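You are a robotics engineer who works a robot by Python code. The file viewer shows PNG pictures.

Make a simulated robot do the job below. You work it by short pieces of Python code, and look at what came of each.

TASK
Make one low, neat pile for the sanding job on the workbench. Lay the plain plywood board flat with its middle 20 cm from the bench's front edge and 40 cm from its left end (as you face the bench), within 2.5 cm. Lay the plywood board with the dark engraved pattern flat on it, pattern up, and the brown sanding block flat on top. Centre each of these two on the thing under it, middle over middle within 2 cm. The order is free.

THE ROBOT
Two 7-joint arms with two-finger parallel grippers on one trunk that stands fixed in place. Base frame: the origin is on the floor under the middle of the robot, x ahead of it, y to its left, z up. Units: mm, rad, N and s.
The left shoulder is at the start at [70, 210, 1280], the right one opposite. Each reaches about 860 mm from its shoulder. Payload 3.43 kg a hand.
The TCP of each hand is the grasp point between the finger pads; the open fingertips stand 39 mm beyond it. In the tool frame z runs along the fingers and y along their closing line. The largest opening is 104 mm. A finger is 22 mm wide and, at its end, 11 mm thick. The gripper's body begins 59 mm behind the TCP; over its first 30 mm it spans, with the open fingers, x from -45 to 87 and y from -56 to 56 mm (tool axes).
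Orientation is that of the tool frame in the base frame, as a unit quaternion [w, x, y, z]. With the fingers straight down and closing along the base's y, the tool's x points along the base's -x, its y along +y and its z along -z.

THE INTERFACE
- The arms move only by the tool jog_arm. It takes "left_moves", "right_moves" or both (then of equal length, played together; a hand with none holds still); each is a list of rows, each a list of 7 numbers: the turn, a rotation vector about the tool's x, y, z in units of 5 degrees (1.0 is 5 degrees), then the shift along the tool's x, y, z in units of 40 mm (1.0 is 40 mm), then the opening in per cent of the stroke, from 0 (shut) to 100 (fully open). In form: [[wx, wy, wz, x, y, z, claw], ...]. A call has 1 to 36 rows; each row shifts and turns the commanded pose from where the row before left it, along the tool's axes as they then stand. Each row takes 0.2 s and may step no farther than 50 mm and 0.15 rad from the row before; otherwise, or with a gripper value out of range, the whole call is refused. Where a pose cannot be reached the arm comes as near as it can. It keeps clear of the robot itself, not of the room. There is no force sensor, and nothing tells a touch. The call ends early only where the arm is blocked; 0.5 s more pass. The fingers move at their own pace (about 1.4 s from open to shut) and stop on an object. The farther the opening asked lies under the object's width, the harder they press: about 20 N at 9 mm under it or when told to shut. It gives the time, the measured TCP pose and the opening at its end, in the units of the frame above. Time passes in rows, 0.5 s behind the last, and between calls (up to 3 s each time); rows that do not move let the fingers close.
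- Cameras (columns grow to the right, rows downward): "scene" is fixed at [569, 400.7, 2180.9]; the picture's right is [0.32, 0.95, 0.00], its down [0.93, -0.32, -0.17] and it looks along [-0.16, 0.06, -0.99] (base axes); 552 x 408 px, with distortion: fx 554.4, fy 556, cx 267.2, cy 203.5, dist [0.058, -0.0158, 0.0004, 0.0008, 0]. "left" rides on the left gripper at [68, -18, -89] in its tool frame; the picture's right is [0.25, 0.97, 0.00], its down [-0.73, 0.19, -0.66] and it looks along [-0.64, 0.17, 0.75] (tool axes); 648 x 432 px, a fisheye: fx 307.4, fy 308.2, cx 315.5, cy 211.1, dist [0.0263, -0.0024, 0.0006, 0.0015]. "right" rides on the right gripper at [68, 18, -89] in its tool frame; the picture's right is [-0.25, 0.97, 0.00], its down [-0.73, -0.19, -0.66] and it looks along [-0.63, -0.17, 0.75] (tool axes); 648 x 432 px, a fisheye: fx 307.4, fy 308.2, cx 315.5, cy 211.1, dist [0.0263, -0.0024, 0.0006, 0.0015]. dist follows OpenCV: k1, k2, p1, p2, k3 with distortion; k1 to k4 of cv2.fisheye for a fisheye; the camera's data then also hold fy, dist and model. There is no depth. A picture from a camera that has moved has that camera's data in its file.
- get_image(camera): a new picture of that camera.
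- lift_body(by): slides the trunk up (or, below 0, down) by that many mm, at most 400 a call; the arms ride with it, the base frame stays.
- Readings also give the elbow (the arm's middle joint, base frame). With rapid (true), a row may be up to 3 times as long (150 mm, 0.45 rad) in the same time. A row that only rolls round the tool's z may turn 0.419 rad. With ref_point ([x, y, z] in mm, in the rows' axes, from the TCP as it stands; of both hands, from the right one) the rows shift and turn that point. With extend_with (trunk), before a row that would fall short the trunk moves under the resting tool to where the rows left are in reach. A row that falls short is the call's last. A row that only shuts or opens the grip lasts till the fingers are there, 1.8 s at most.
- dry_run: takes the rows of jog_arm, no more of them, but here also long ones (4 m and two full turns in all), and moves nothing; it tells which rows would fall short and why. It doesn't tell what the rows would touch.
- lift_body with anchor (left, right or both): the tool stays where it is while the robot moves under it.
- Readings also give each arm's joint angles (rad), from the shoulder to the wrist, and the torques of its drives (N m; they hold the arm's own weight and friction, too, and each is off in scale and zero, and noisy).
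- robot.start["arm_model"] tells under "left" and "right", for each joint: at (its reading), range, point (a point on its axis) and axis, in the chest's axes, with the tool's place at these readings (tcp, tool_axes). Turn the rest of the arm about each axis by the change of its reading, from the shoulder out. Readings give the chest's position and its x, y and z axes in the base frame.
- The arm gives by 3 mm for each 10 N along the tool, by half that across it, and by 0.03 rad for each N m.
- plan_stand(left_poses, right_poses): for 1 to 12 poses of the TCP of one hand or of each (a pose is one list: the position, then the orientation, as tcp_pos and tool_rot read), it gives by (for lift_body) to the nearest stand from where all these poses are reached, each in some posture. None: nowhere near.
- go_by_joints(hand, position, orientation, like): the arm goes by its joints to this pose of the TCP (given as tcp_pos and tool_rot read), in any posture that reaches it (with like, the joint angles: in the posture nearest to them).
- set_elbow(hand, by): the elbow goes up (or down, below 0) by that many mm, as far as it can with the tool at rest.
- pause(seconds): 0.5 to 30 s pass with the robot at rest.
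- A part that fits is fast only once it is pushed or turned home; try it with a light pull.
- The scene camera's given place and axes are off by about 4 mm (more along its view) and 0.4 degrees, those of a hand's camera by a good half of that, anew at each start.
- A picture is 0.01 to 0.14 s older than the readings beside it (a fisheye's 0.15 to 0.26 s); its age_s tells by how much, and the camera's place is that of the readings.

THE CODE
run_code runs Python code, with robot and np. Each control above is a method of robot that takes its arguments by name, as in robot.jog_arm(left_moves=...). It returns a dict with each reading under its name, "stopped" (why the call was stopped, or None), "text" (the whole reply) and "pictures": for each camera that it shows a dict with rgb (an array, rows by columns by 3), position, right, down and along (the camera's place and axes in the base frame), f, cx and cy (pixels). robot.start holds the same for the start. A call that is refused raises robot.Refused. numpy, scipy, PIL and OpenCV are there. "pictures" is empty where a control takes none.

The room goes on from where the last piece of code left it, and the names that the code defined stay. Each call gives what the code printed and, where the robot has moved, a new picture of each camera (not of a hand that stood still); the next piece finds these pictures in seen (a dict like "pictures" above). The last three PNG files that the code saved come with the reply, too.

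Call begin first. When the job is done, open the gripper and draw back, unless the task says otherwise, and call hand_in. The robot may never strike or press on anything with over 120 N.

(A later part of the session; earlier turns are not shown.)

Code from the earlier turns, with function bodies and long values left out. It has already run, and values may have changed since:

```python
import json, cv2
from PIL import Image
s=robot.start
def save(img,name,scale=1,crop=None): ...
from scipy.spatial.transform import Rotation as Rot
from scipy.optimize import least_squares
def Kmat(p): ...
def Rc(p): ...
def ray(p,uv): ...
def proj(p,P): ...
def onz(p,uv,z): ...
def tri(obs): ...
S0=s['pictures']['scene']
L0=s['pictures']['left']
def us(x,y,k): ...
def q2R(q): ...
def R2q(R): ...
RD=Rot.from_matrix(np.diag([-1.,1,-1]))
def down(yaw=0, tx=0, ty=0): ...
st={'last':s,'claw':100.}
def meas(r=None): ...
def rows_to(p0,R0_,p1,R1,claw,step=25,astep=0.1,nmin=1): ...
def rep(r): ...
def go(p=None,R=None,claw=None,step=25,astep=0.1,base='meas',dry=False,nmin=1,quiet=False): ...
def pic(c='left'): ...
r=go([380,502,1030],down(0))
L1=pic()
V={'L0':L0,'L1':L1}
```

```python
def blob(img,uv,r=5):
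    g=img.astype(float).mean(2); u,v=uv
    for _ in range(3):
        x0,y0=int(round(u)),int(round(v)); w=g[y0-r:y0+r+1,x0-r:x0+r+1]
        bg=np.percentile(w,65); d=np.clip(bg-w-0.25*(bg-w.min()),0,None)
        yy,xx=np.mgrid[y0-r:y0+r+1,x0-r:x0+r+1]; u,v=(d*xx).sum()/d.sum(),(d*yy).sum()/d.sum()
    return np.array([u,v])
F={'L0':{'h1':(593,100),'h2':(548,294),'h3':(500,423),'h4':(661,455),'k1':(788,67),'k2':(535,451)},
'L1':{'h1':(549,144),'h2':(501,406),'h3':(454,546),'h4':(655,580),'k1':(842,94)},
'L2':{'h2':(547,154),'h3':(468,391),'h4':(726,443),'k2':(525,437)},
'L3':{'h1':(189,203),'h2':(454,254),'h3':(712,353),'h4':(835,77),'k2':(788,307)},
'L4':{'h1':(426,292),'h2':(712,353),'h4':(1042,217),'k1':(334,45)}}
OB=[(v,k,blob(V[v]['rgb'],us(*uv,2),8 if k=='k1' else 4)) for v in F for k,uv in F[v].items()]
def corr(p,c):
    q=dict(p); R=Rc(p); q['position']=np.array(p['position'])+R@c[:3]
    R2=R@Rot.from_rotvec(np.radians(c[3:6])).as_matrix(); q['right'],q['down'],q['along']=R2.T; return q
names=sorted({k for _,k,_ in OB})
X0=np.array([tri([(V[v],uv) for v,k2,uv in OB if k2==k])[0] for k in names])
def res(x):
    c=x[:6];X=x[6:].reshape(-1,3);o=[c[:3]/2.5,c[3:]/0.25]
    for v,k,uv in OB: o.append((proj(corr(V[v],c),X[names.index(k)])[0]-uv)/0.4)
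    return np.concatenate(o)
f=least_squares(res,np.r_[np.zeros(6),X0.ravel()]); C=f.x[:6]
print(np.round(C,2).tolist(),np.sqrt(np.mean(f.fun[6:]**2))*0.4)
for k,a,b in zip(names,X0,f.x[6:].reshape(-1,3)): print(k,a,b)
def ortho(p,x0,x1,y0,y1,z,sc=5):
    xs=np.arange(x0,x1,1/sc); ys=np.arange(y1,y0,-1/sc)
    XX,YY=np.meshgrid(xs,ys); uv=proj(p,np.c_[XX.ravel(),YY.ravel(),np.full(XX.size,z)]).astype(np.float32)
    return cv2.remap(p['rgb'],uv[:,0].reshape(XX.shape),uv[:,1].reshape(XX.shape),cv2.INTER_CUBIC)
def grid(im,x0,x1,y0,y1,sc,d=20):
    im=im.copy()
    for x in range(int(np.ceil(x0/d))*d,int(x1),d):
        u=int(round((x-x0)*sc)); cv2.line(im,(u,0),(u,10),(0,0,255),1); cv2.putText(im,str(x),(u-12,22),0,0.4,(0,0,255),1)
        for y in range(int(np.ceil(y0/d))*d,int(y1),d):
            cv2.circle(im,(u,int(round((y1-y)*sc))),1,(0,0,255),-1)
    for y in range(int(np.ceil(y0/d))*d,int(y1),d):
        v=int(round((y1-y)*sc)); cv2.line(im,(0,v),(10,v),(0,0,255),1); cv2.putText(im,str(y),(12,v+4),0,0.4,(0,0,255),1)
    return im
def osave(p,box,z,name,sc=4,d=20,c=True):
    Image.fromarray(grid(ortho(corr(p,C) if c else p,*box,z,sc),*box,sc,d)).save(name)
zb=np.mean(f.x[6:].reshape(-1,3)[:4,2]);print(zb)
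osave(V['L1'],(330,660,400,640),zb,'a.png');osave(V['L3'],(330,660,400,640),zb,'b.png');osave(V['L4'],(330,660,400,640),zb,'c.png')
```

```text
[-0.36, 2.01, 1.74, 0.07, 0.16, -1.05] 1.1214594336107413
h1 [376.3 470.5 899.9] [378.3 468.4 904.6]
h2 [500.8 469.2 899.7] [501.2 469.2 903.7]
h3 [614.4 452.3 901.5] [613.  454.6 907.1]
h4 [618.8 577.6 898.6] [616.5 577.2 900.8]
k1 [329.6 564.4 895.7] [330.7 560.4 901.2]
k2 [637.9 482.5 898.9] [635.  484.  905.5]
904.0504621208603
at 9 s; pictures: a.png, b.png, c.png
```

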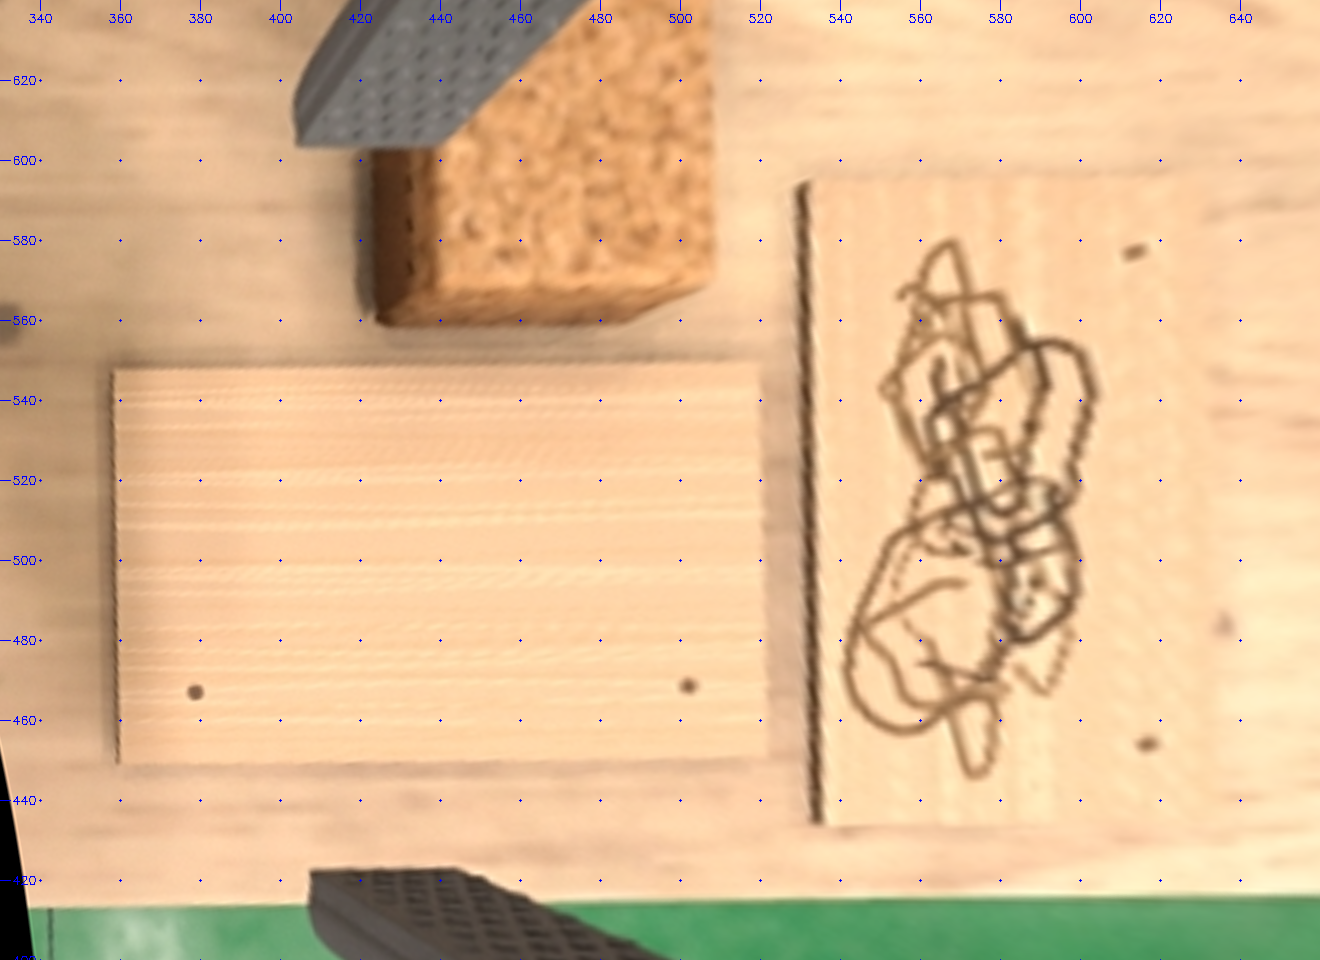

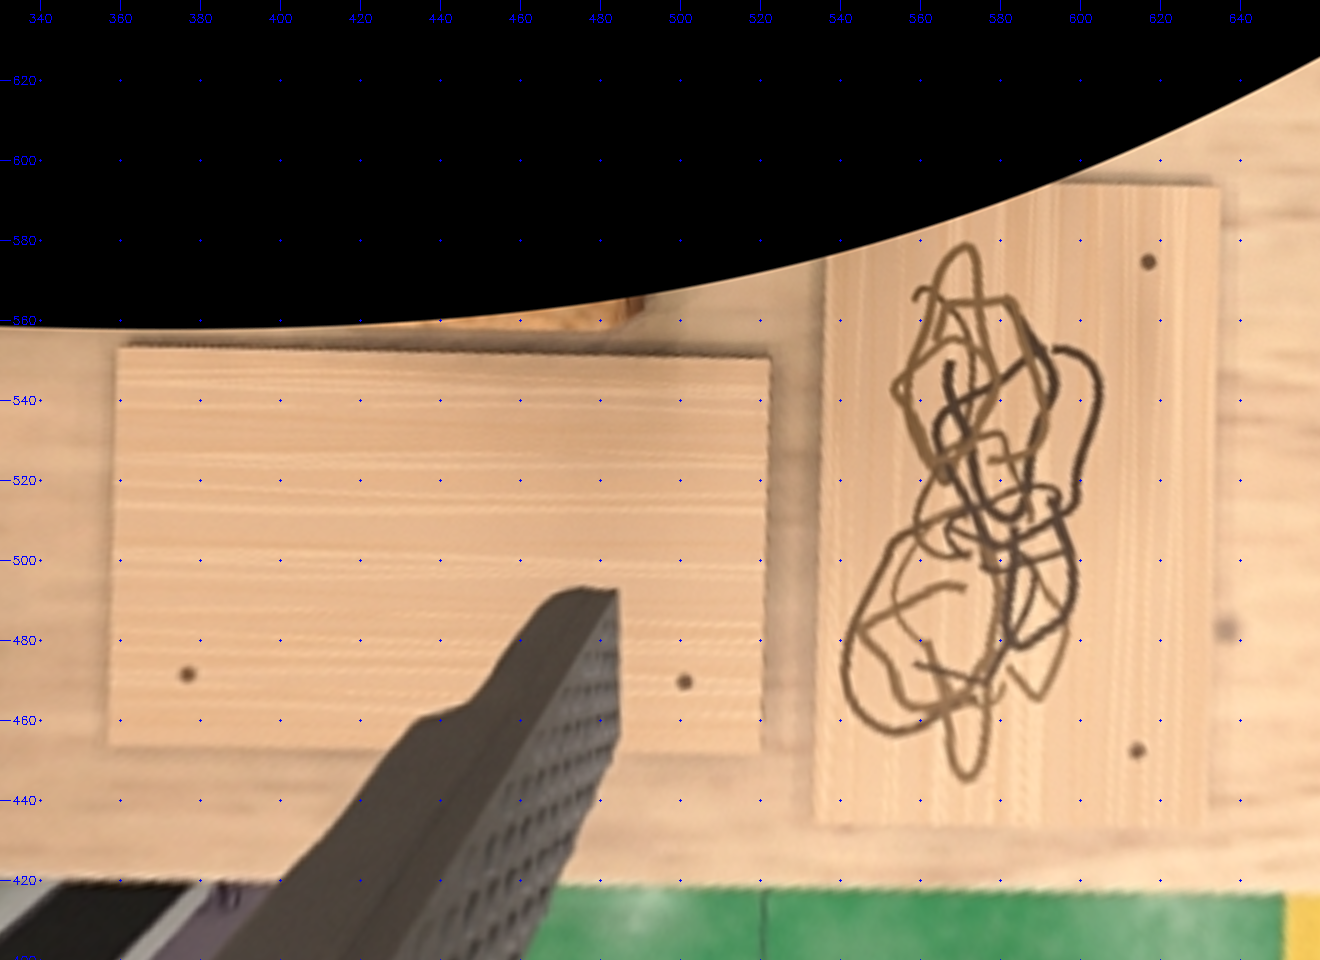

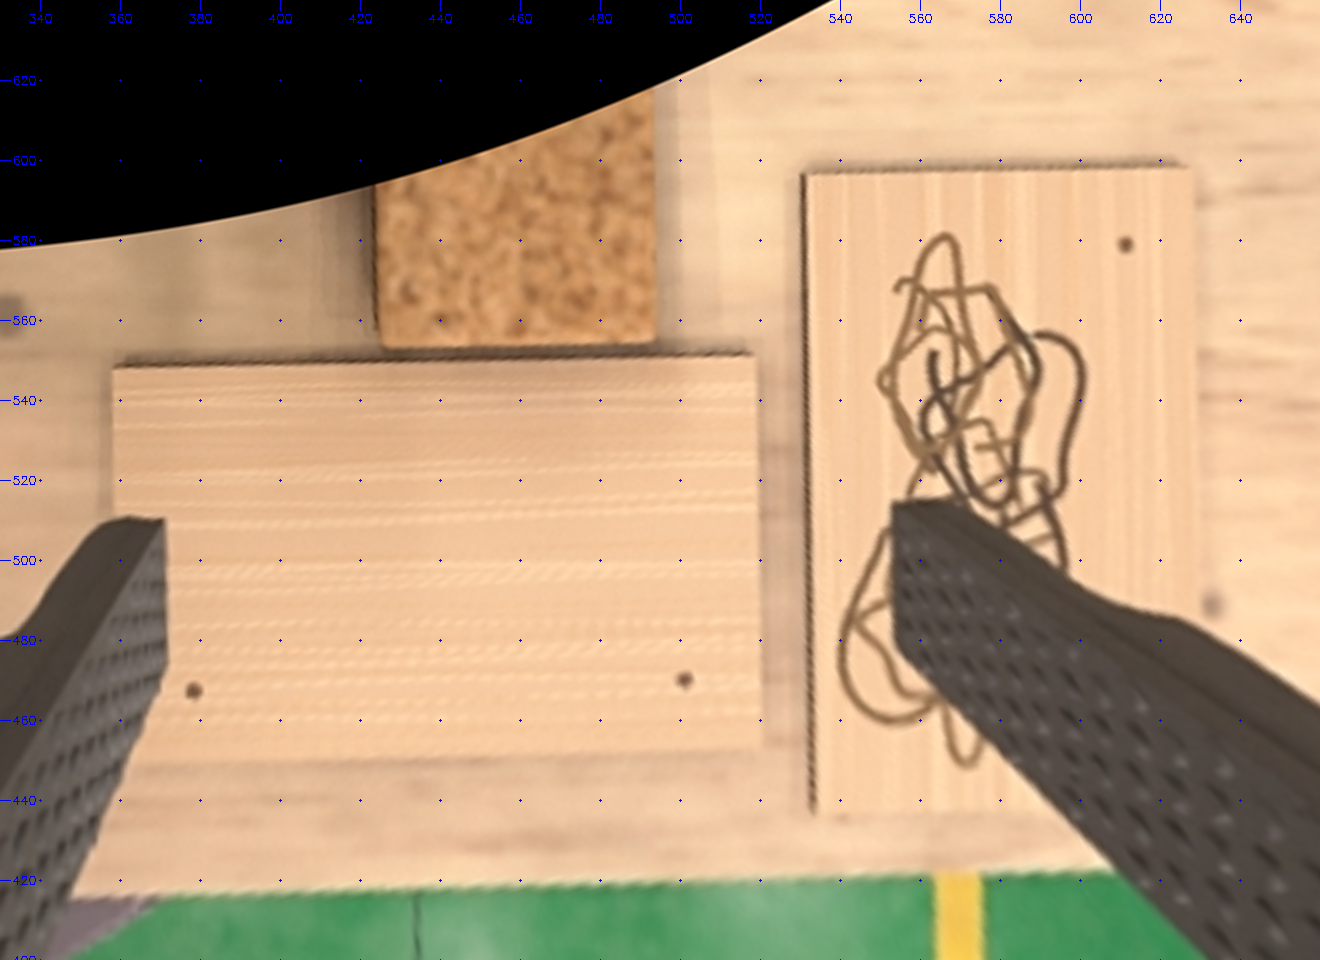

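```python
def spic(t=1.0):
    r=robot.pause(seconds=t); st['last']=r
    p=pic(); p['tcp']=meas(r); return p
W={}
W['a']=spic(); 
go([560,520,1030],down(-90)); W['b']=spic()
go([540,510,1000],down(-45)); W['c']=spic()
go([500,500,1030],down(0)); W['d']=spic()
go([400,500,1000],down(0)); W['e']=spic()
Xf=dict(zip(names,f.x[6:].reshape(-1,3)))
ims=[]
OB2=[]
for v,p in W.items():
    im=p['rgb'].copy()
    for k,X in Xf.items():
        uv=proj(corr(p,C),X)[0]
        if 10<uv[0]<636 and 10<uv[1]<420:
            b=blob(p['rgb'],uv,8 if k=='k1' else 5); OB2.append((v,k,b))
            cv2.circle(im,tuple(np.round(b).astype(int).tolist()),7,(255,0,0),1); cv2.putText(im,k,(int(b[0])+8,int(b[1])),0,0.4,(255,0,0),1)
    ims.append(im)
ims.append(np.zeros_like(ims[0]))
Image.fromarray(np.vstack([np.hstack(ims[i:i+2]) for i in (0,2,4)])).save('a.png')
```

```text
t 11.6 tcp [ 558.1  520.9 1030.9] zaxis [0.007, 0.004, -1.0] yaw -89.8 w 104.0 stop None tq [18.45, 5.93, 2.92, -5.67, 0.48, -0.31, -0.01]
t 14.6 tcp [ 539.9  509.3 1000.3] zaxis [-0.004, 0.002, -1.0] yaw -45.1 w 104.0 stop None tq [17.63, 6.15, 4.05, -4.73, 0.34, -0.1, -0.04]
t 17.7 tcp [ 501.6  499.4 1030.8] zaxis [0.002, -0.004, -1.0] yaw -0.1 w 104.0 stop None tq [15.04, 8.11, 5.85, -3.62, 0.38, -0.08, -0.12]
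t 20.2 tcp [399.3 499.3 999. ] zaxis [-0.0, 0.006, -1.0] yaw 0.2 w 104.0 stop None tq [10.71, 11.9, 7.69, -2.44, 0.5, -0.06, 0.0]
at 21 s; pictures: scene, left, a.png
```

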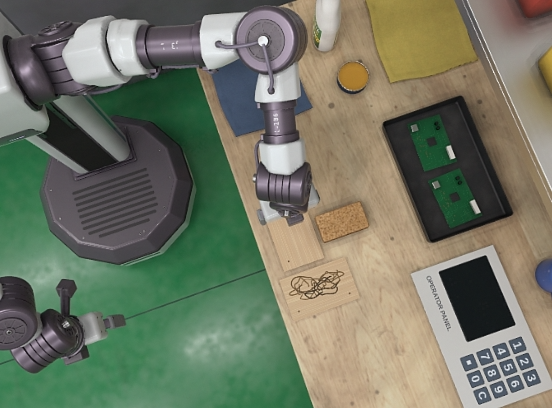

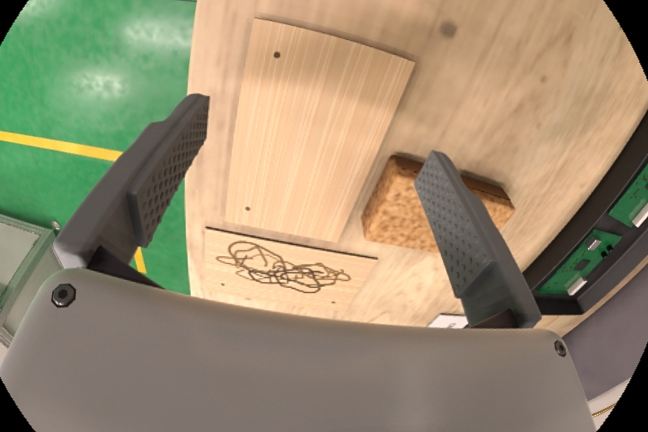

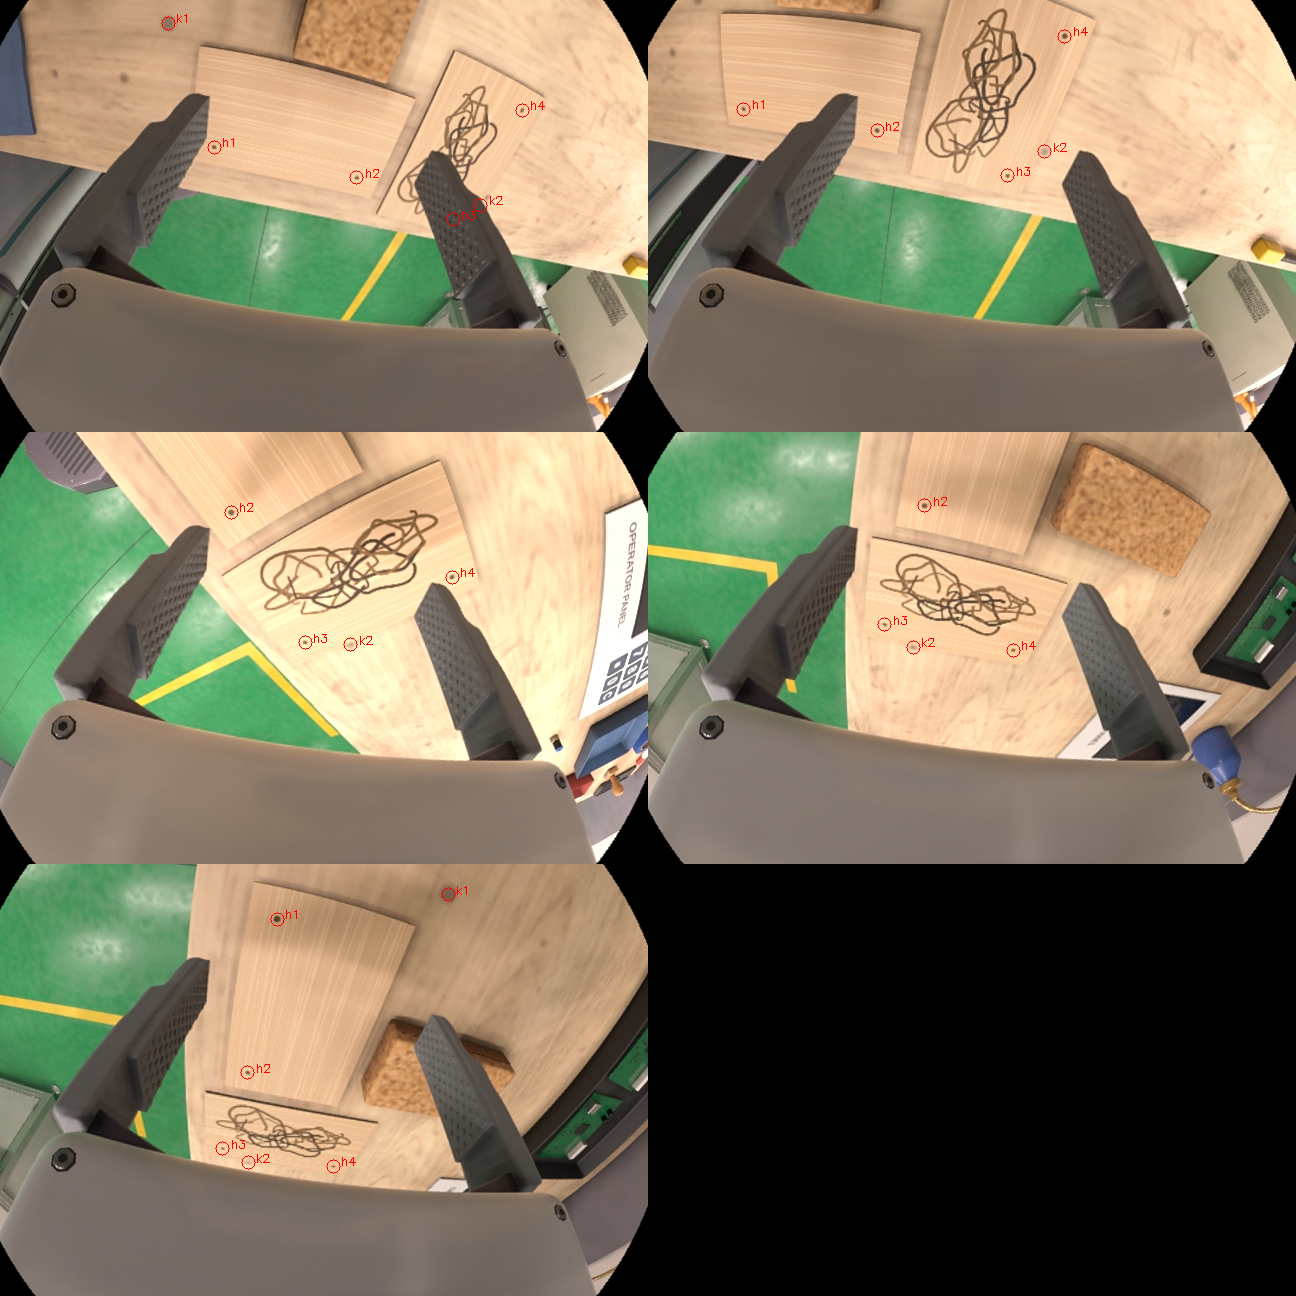

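```python
OB2=[o for o in OB2 if not(o[0]=='a' and o[1] in('h3','k2'))]
W['L0']=L0
OB2+= [o for o in OB if o[0]=='L0']
def res(x):
    c=x[:6];X=x[6:].reshape(-1,3);o=[c[:3]/2.5,c[3:]/0.25]
    for v,k,uv in OB2: o.append((proj(corr(W[v],c),X[names.index(k)])[0]-uv)/0.4)
    return np.concatenate(o)
f=least_squares(res,np.r_[np.zeros(6),X0.ravel()]); C=f.x[:6]
print(np.round(C,2).tolist(),np.sqrt(np.mean(f.fun[6:]**2))*0.4)
for k,b in zip(names,f.x[6:].reshape(-1,3)): print(k,b)
for (v,k,uv),e in zip(OB2,f.fun[6:].reshape(-1,2)*0.4): print(v,k,e,end=' | ')
print()
for v,p in W.items():
    if 'tcp' in p:
        t,R=p['tcp']; print(v,R.inv().apply(p['position']-t),np.round(R.inv().apply(p['along']),3).tolist(),np.round(R.inv().apply(p['right']),3).tolist())
```

```text
[-1.33, 3.42, 0.73, 0.17, 0.15, -0.66] 0.49319294805172054
h1 [378.5 467.6 906.1]
h2 [501.2 468.1 904.9]
h3 [615.5 453.4 904.4]
h4 [614.5 576.5 903.9]
k1 [331.7 560.3 904.6]
k2 [638.2 483.3 901.8]
a h1 [ 0.2 -0.9] | a h2 [ 0.7 -0.3] | a h4 [ 1.4 -0.6] | a k1 [-0.4 -0.4] | b h1 [-0.6  0.2] | b h2 [-0.6  0.7] | b h3 [0. 1.] | b h4 [-0.4  0.6] | b k2 [0.  1.1] | c h2 [ 0.2 -0.2] | c h3 [ 0.2 -0.5] | c h4 [-0.7 -0.4] | c k2 [ 0.3 -0.3] | d h2 [0.5 0.5] | d h3 [0.7 0.1] | d h4 [0.2 0.3] | d k2 [0.8 0.2] | e h1 [-0.2  0.3] | e h2 [-0.3 -0.5] | e h3 [-0.1 -0.6] | e h4 [-0.2 -0.3] | e k1 [-0.1 -0.2] | e k2 [ 0.  -0.7] | L0 h1 [-0.5 -0.3] | L0 h2 [-0.4 -0.2] | L0 h3 [-0.3  0.3] | L0 h4 [0.1 0.2] | L0 k1 [-0.5  0.6] | L0 k2 [-0.2  0.2] | 
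a [ 65.8 -20.9 -89.2] [-0.635, 0.165, 0.754] [0.254, 0.967, 0.002]
b [ 67.5 -16.8 -88.5] [-0.634, 0.166, 0.755] [0.253, 0.967, -0.0]
c [ 67.5 -17.2 -90. ] [-0.636, 0.163, 0.754] [0.251, 0.968, 0.002]
d [ 68.7 -18.  -90. ] [-0.635, 0.166, 0.754] [0.255, 0.967, 0.002]
e [ 67.9 -18.1 -88.6] [-0.636, 0.162, 0.754] [0.252, 0.968, 0.004]
at 21 s; pictures: none, as the robot has not moved
```

```python
go([300,600,1000],down(0))
go([300,600,950],down(0))
def rel(d=(0,0,0),rv=(0,0,0),claw=None,n=1,quiet=False):
    # relative move: d in base axes (mm), rv base rotation vector (deg)
    p0,R0_=meas(); c=st['claw'] if claw is None else claw
    rows=rows_to(p0,R0_,p0+np.array(d,float),Rot.from_rotvec(np.radians(rv))*R0_,c,25,0.1,n)
    r=robot.jog_arm(left_moves=rows); st['last']=r; st['claw']=c
    if not quiet: rep(r)
    return r
z0=meas()[0][2]
for i in range(1,15):
    r=rel((0,0,-1),quiet=True); p,R=meas()
    print(i,round(z0-i,1),p,round(p[2]-(z0-i),1),r['left_joint torques'],r['stopped'])
    if p[2]-(z0-i)>2.0: break
```

```text
t 22.8 tcp [299.8 600.3 999.7] zaxis [0.004, -0.008, -1.0] yaw 0.1 w 104.0 stop None tq [5.33, 17.82, 7.32, -1.85, 0.24, -0.26, 0.05]
t 23.7 tcp [299.4 598.5 947.8] zaxis [-0.006, 0.004, -1.0] yaw 0.1 w 104.0 stop None tq [5.89, 18.98, 7.08, -0.72, 0.39, -0.2, 0.04]
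1 946.8 [299.7 599.2 947.5] 0.7 [5.95, 18.78, 7.11, -1.05, 0.38, -0.22, 0.06] None
2 945.8 [300.1 599.5 947.4] 1.6 [5.51, 18.02, 7.69, -1.76, 0.3, -0.23, -0.05] None
3 944.8 [301.4 599.6 947.2] 2.4 [5.44, 18.44, 7.58, -1.49, 0.21, -0.24, -0.08] None
at 25 s; pictures: scene, left
```

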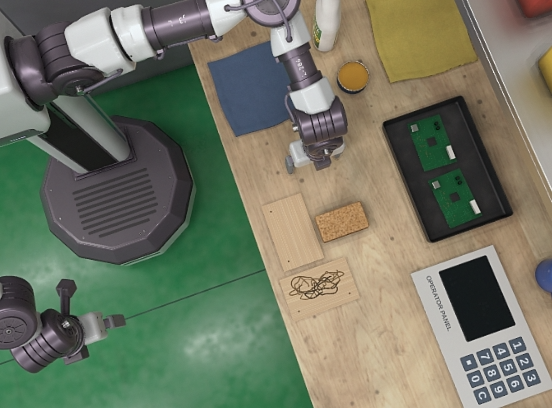

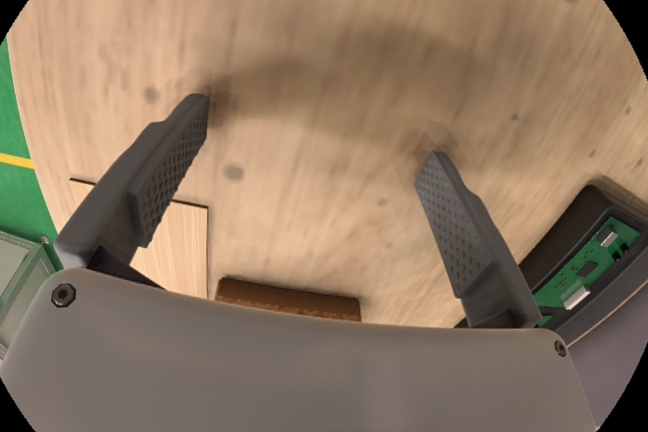

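```python
for i in range(4,15):
    r=rel((0,0,-1),quiet=True); p,R=meas()
    print(i,round(z0-i,1),p,round(p[2]-(z0-i),1),np.round(R.apply([0,0,1]),3).tolist(),r['left_joint torques'],r['stopped'])
    if p[2]-(z0-i)>4.5: break
P=pic(); save(P['rgb'],'a.png',3,(130,40,520,240))
```

```text
4 943.8 [300.3 599.  946. ] 2.2 [-0.006, 0.004, -1.0] [6.17, 19.07, 6.85, -0.66, 0.41, -0.18, 0.09] None
5 942.8 [301.6 599.7 945.4] 2.6 [-0.004, 0.004, -1.0] [5.16, 18.11, 7.47, -1.34, 0.27, -0.26, -0.02] None
6 941.8 [299.2 599.3 944.2] 2.4 [-0.004, 0.004, -1.0] [6.21, 18.65, 7.54, -0.55, 0.43, -0.13, 0.06] None
7 940.8 [298.7 599.3 942. ] 1.2 [-0.004, 0.004, -1.0] [5.73, 18.48, 7.75, -1.28, 0.32, -0.26, 0.01] None
8 939.8 [300.  600.1 942.4] 2.6 [-0.004, 0.004, -1.0] [6.0, 17.56, 7.59, -0.98, 0.3, -0.3, -0.02] None
9 938.8 [298.4 598.7 940.7] 1.9 [-0.004, 0.004, -1.0] [5.21, 18.13, 7.16, -1.22, 0.31, -0.22, 0.05] None
10 937.8 [299.1 598.  940.6] 2.8 [-0.006, 0.004, -1.0] [5.74, 18.76, 7.17, -1.22, 0.32, -0.08, -0.02] None
11 936.8 [298.8 598.3 940.4] 3.6 [-0.004, 0.002, -1.0] [4.93, 16.87, 7.18, -0.96, 0.37, -0.19, -0.02] None
12 935.8 [298.8 598.4 940.4] 4.6 [-0.002, -0.0, -1.0] [5.3, 17.73, 6.15, -0.74, 0.15, -0.16, -0.03] None
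at 30 s; pictures: scene, left, a.png
```

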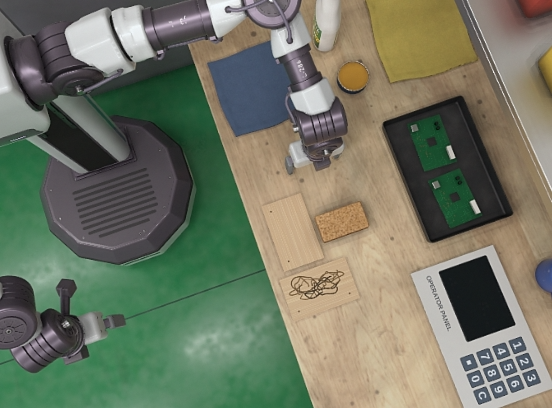

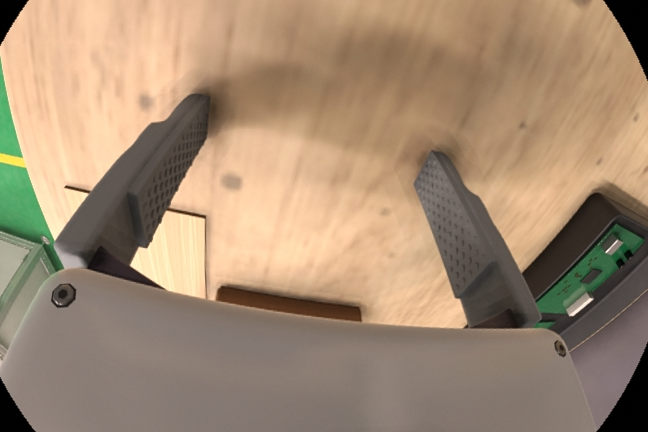

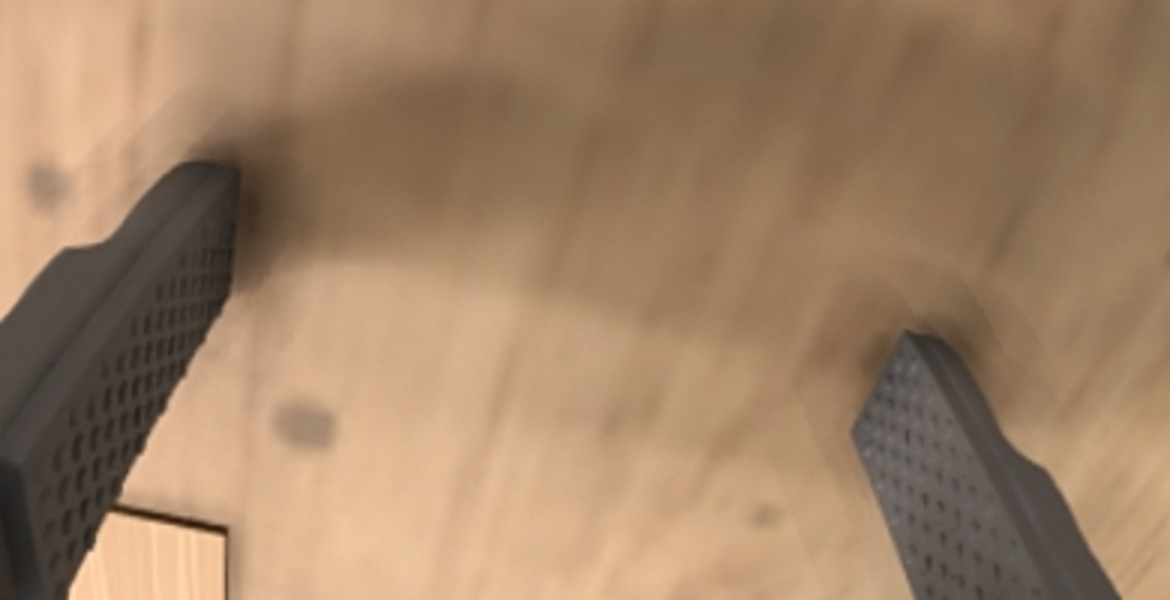

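```python
for i in range(13,15):
    r=rel((0,0,-1),quiet=True); p,R=meas()
    print(i,round(z0-i,1),p,round(p[2]-(z0-i),1),np.round(R.apply([0,0,1]),3).tolist(),r['left_joint torques'],r['stopped'])
PT=spic(0.5); print(PT['tcp'][0])
rel((0,0,16))
rel((0,0,60))
# camera in the tool frame (mean of readings + fitted correction)
allp=[p for p in list(W.values())+[PT] if 'tcp' in p]
camT={k:PT[k] for k in('f','fy','cx','cy','dist','model')}
camT['position']=np.array([68.,-18,-89])
for k in('right','down','along'): camT[k]=np.mean([p['tcp'][1].inv().apply(p[k]) for p in allp],0)
camTc=corr(camT,C); print(camTc['position'])
a=Image.fromarray(PT['rgb']).crop((180,80,230,150)).resize((600,840),Image.BICUBIC)
b=Image.fromarray(PT['rgb']).crop((405,135,455,205)).resize((600,840),Image.BICUBIC)
Image.fromarray(np.hstack([np.array(a),np.array(b)])).save('a.png')
print(proj(camTc,[[11,-52,39],[-11,-52,39],[11,52,39],[-11,52,39]]))
```

```text
13 934.8 [298.7 598.3 940.3] 5.5 [-0.002, -0.0, -1.0] [4.3, 15.92, 6.08, -1.15, 0.5, -0.3, -0.15] None
14 933.8 [298.7 598.3 940.3] 6.5 [0.0, 0.0, -1.0] [3.87, 15.87, 6.29, -1.22, 0.37, -0.49, -0.07] None
[298.7 598.3 940.3]
t 32.5 tcp [298.4 599.7 951. ] zaxis [-0.004, 0.006, -1.0] yaw 0.1 w 104.1 stop None tq [6.47, 19.3, 7.16, -1.4, 0.4, -0.13, -0.1]
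t 33.6 tcp [ 299.7  600.7 1012.5] zaxis [-0.004, 0.006, -1.0] yaw 0.1 w 104.1 stop None tq [5.14, 17.61, 7.72, -1.89, 0.25, -0.17, -0.1]
[ 64.7 -18.5 -90.7]
[[213.8  93.1]
 [209.5 135.2]
 [426.5 147.4]
 [408.2 181.9]]
at 34 s; pictures: scene, left, a.png
```

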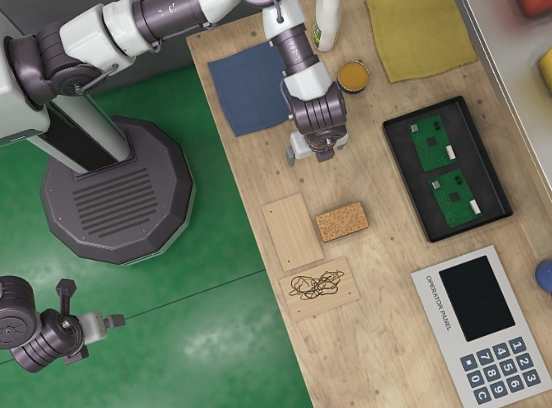

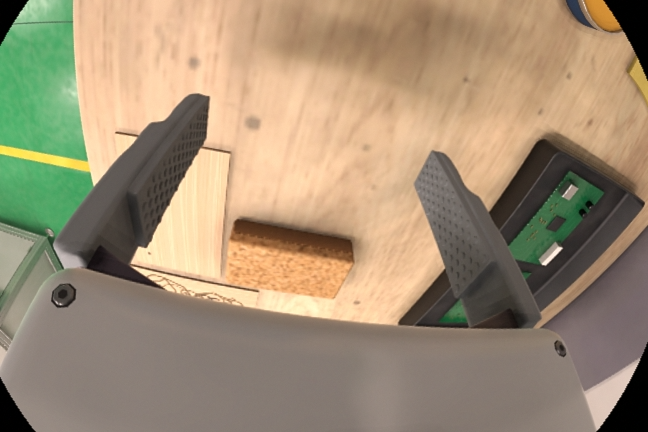

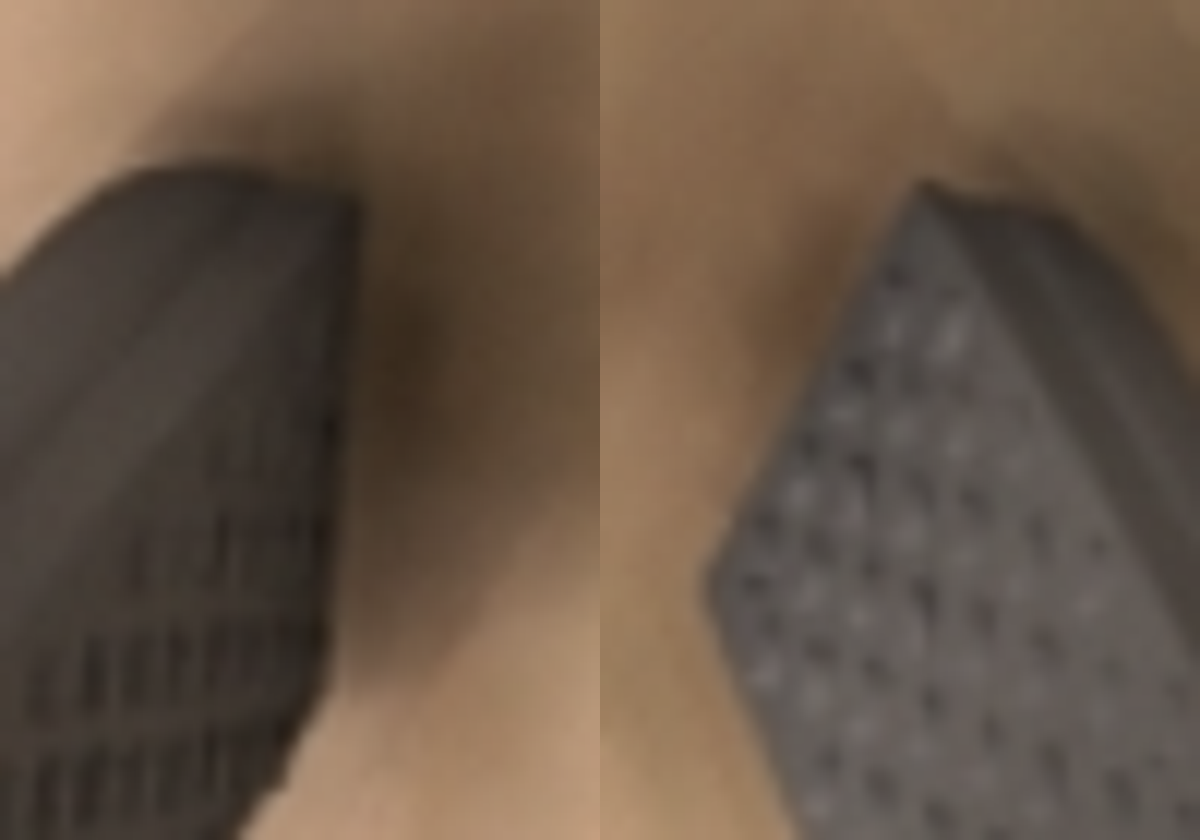

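```python
ZT=940.4; ZB=ZT-39
tips=np.array([[209.7,96.4],[207.3,135.8],[431.2,149.5],[413.1,183.5]])
print(onz(camTc,tips,39)); print(onz(camT,tips,39))
Xf=dict(zip(names,f.x[6:].reshape(-1,3)))
S1=seen['scene']
so=[]
for k,X in Xf.items():
    X=X.copy(); X[2]=ZB+(3 if k[0]=='h' else 0)
    uv=proj(S1,X)[0]; b=blob(S1['rgb'],uv,4); so.append((X,b)); print(k,uv,b)
fs=least_squares(lambda c:np.concatenate([c[:3]/4,c[3:]/0.4]+[(proj(corr(S1,c),X)[0]-b)/0.4 for X,b in so]),np.zeros(6),loss='soft_l1')
CS=fs.x; print(np.round(CS,2).tolist(),fs.fun[6:]*0.4)
box=(-160,720,380,900)
Image.fromarray(grid(ortho(corr(S1,CS),*box,ZB,1.6),*box,1.6,50)).save('a.png')
print(onz(corr(S1,CS),[us(466,93,2.5),us(740,2,2.5),us(660,672,2.5),us(787,1018,2.5)],ZB))
```

```text
[[  9.  -53.8  39. ]
 [-11.6 -53.1  39. ]
 [ 10.7  54.9  39. ]
 [-11.2  55.1  39. ]]
[[ 13.3 -52.5  39. ]
 [ -7.  -52.1  39. ]
 [ 13.5  55.   39. ]
 [ -8.1  55.   39. ]]
h1 [268.  212.4] [270.5 211.3]
h2 [285.5 262.5] [288.2 260.9]
h3 [296.  313.1] [298.5 310.9]
h4 [347.2 294.7] [349.2 292.8]
k1 [298.8 181.4] [301.3 180.1]
k2 [311.8 318.4] [314.1 316.1]
[-1.08, 0.25, -6.68, -0.13, -0.22, 0.02] [ 0.1 -0.3 -0.2 -0.1 -0.   0.1  0.2  0.  -0.1 -0.   0.   0.3]
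[[ -99.9  410.7  901.4]
 [-102.9  698.2  901.4]
 [ 499.7  409.5  901.4]
 [ 820.2  418.5  901.4]]
at 34 s; pictures: a.png
```

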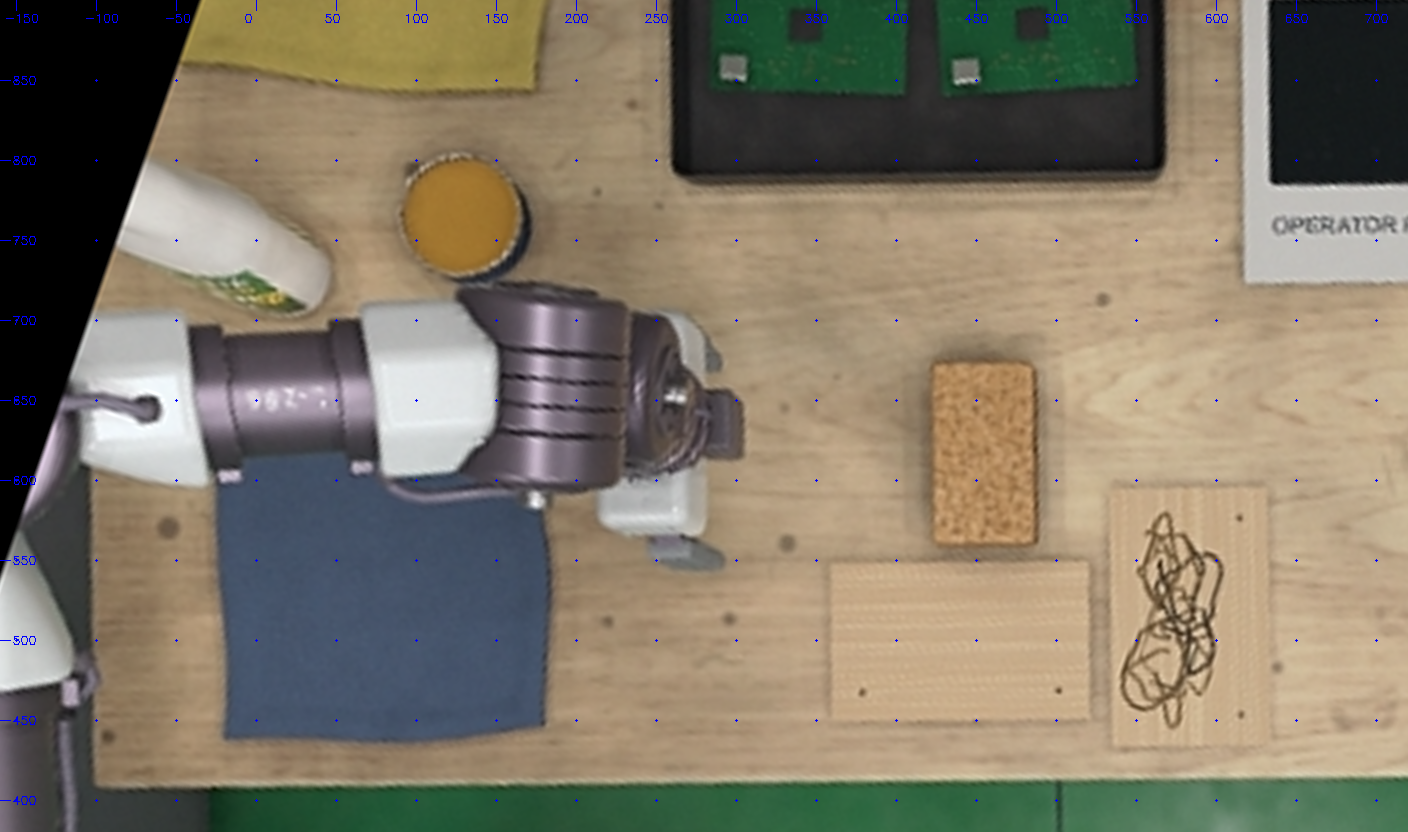

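```python
TARGET=np.array([298.,612.])
tipsT=onz(camTc,tips,39)
def toolview(p,h,name,box=(-90,110,-75,75),sc=6):
    # view on the plane h mm beyond the fingertips; picture right = -x_tool, up = +y_tool
    u0,u1,y0,y1=box
    us_=np.arange(u0,u1,1/sc); ys=np.arange(y1,y0,-1/sc); UU,YY=np.meshgrid(us_,ys)
    uv=proj(camTc,np.c_[-UU.ravel(),YY.ravel(),np.full(UU.size,39+h)]).astype(np.float32)
    im=cv2.remap(p['rgb'],uv[:,0].reshape(UU.shape),uv[:,1].reshape(UU.shape),cv2.INTER_CUBIC)
    im=grid(im,u0,u1,y0,y1,sc,10)
    px=lambda X:(int(round((-X[0]-u0)*sc)),int(round((y1-X[1])*sc)))
    cv2.line(im,px([11,-53.5]),px([-11,-53.5]),(255,0,0),1);cv2.line(im,px([11,55]),px([-11,55]),(255,0,0),1)
    Image.fromarray(im).save(name); return im
go([398,499,1000],down(0.3))
go([398,499,956],down(0.3),step=15)
P=spic(); print(P['tcp'][0])
toolview(P,P['tcp'][0][2]-ZT-3,'a.png',box=(-60,140,-75,75));
```

```text
t 35.3 tcp [396.8 497.4 998.4] zaxis [-0.004, -0.002, -1.0] yaw 0.2 w 104.1 stop None tq [11.1, 11.48, 6.41, -2.07, 0.36, -0.18, -0.09]
t 36.3 tcp [397.7 500.1 957.3] zaxis [0.006, 0.0, -1.0] yaw 0.2 w 104.1 stop None tq [11.6, 9.73, 6.16, -1.2, 0.36, -0.26, 0.06]
[397.5 500.1 957.7]
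at 37 s; pictures: scene, left, a.png
```

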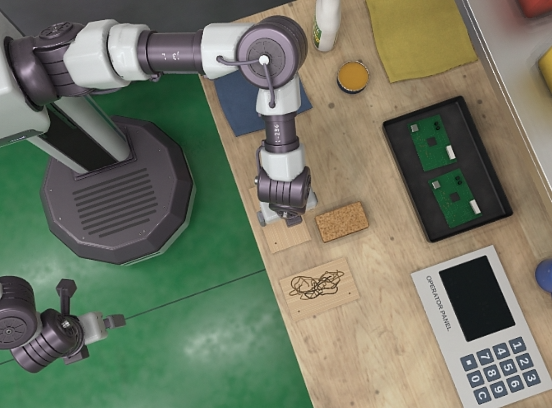

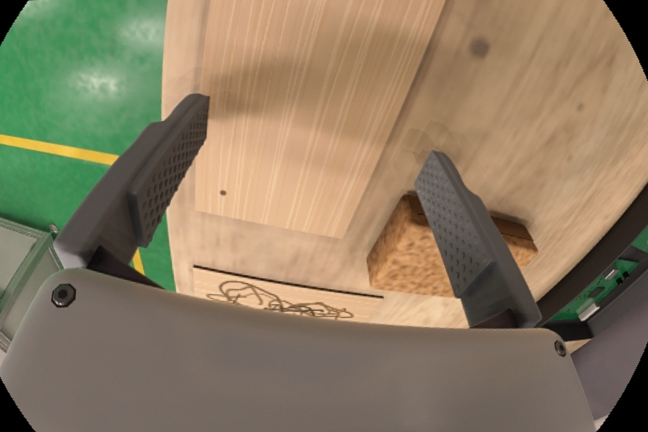

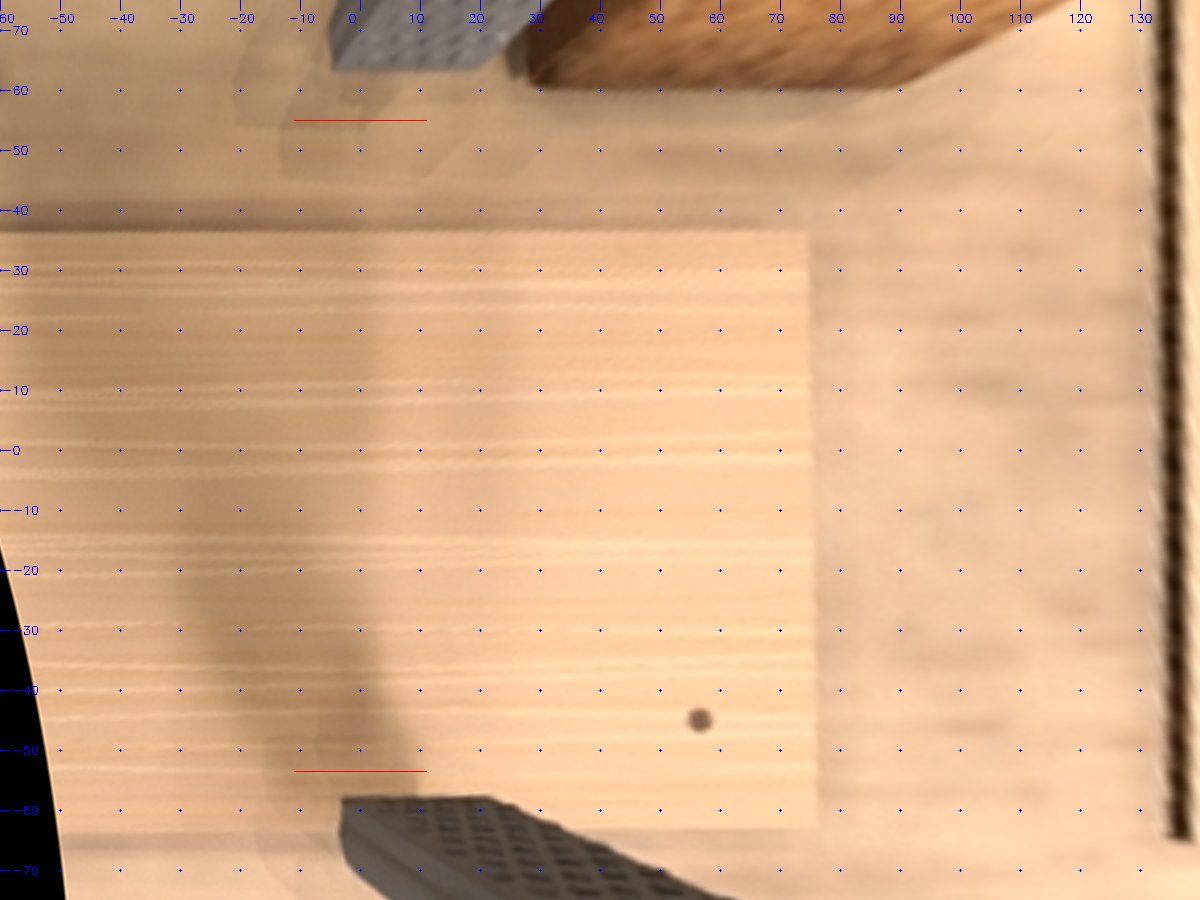

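```python
S2=seen['scene']
rel((0,0,60))
P2=spic(2.0); S3=pic('scene')
box=(-160,720,380,900)
Image.fromarray(grid(ortho(corr(S3,CS),*box,ZB,1.6),*box,1.6,50)).save('a.png')
osave(P2,(280,660,400,700),ZB+3,'b.png',3.3)
print(P2['tcp'][0])
```

```text
t 39.0 tcp [ 398.9  501.4 1016.5] zaxis [0.006, 0.0, -1.0] yaw 0.2 w 104.1 stop None tq [10.25, 12.19, 7.43, -2.15, 0.43, -0.15, 0.02]
[ 398.9  501.5 1016.4]
at 41 s; pictures: scene, left, a.png, b.png
```

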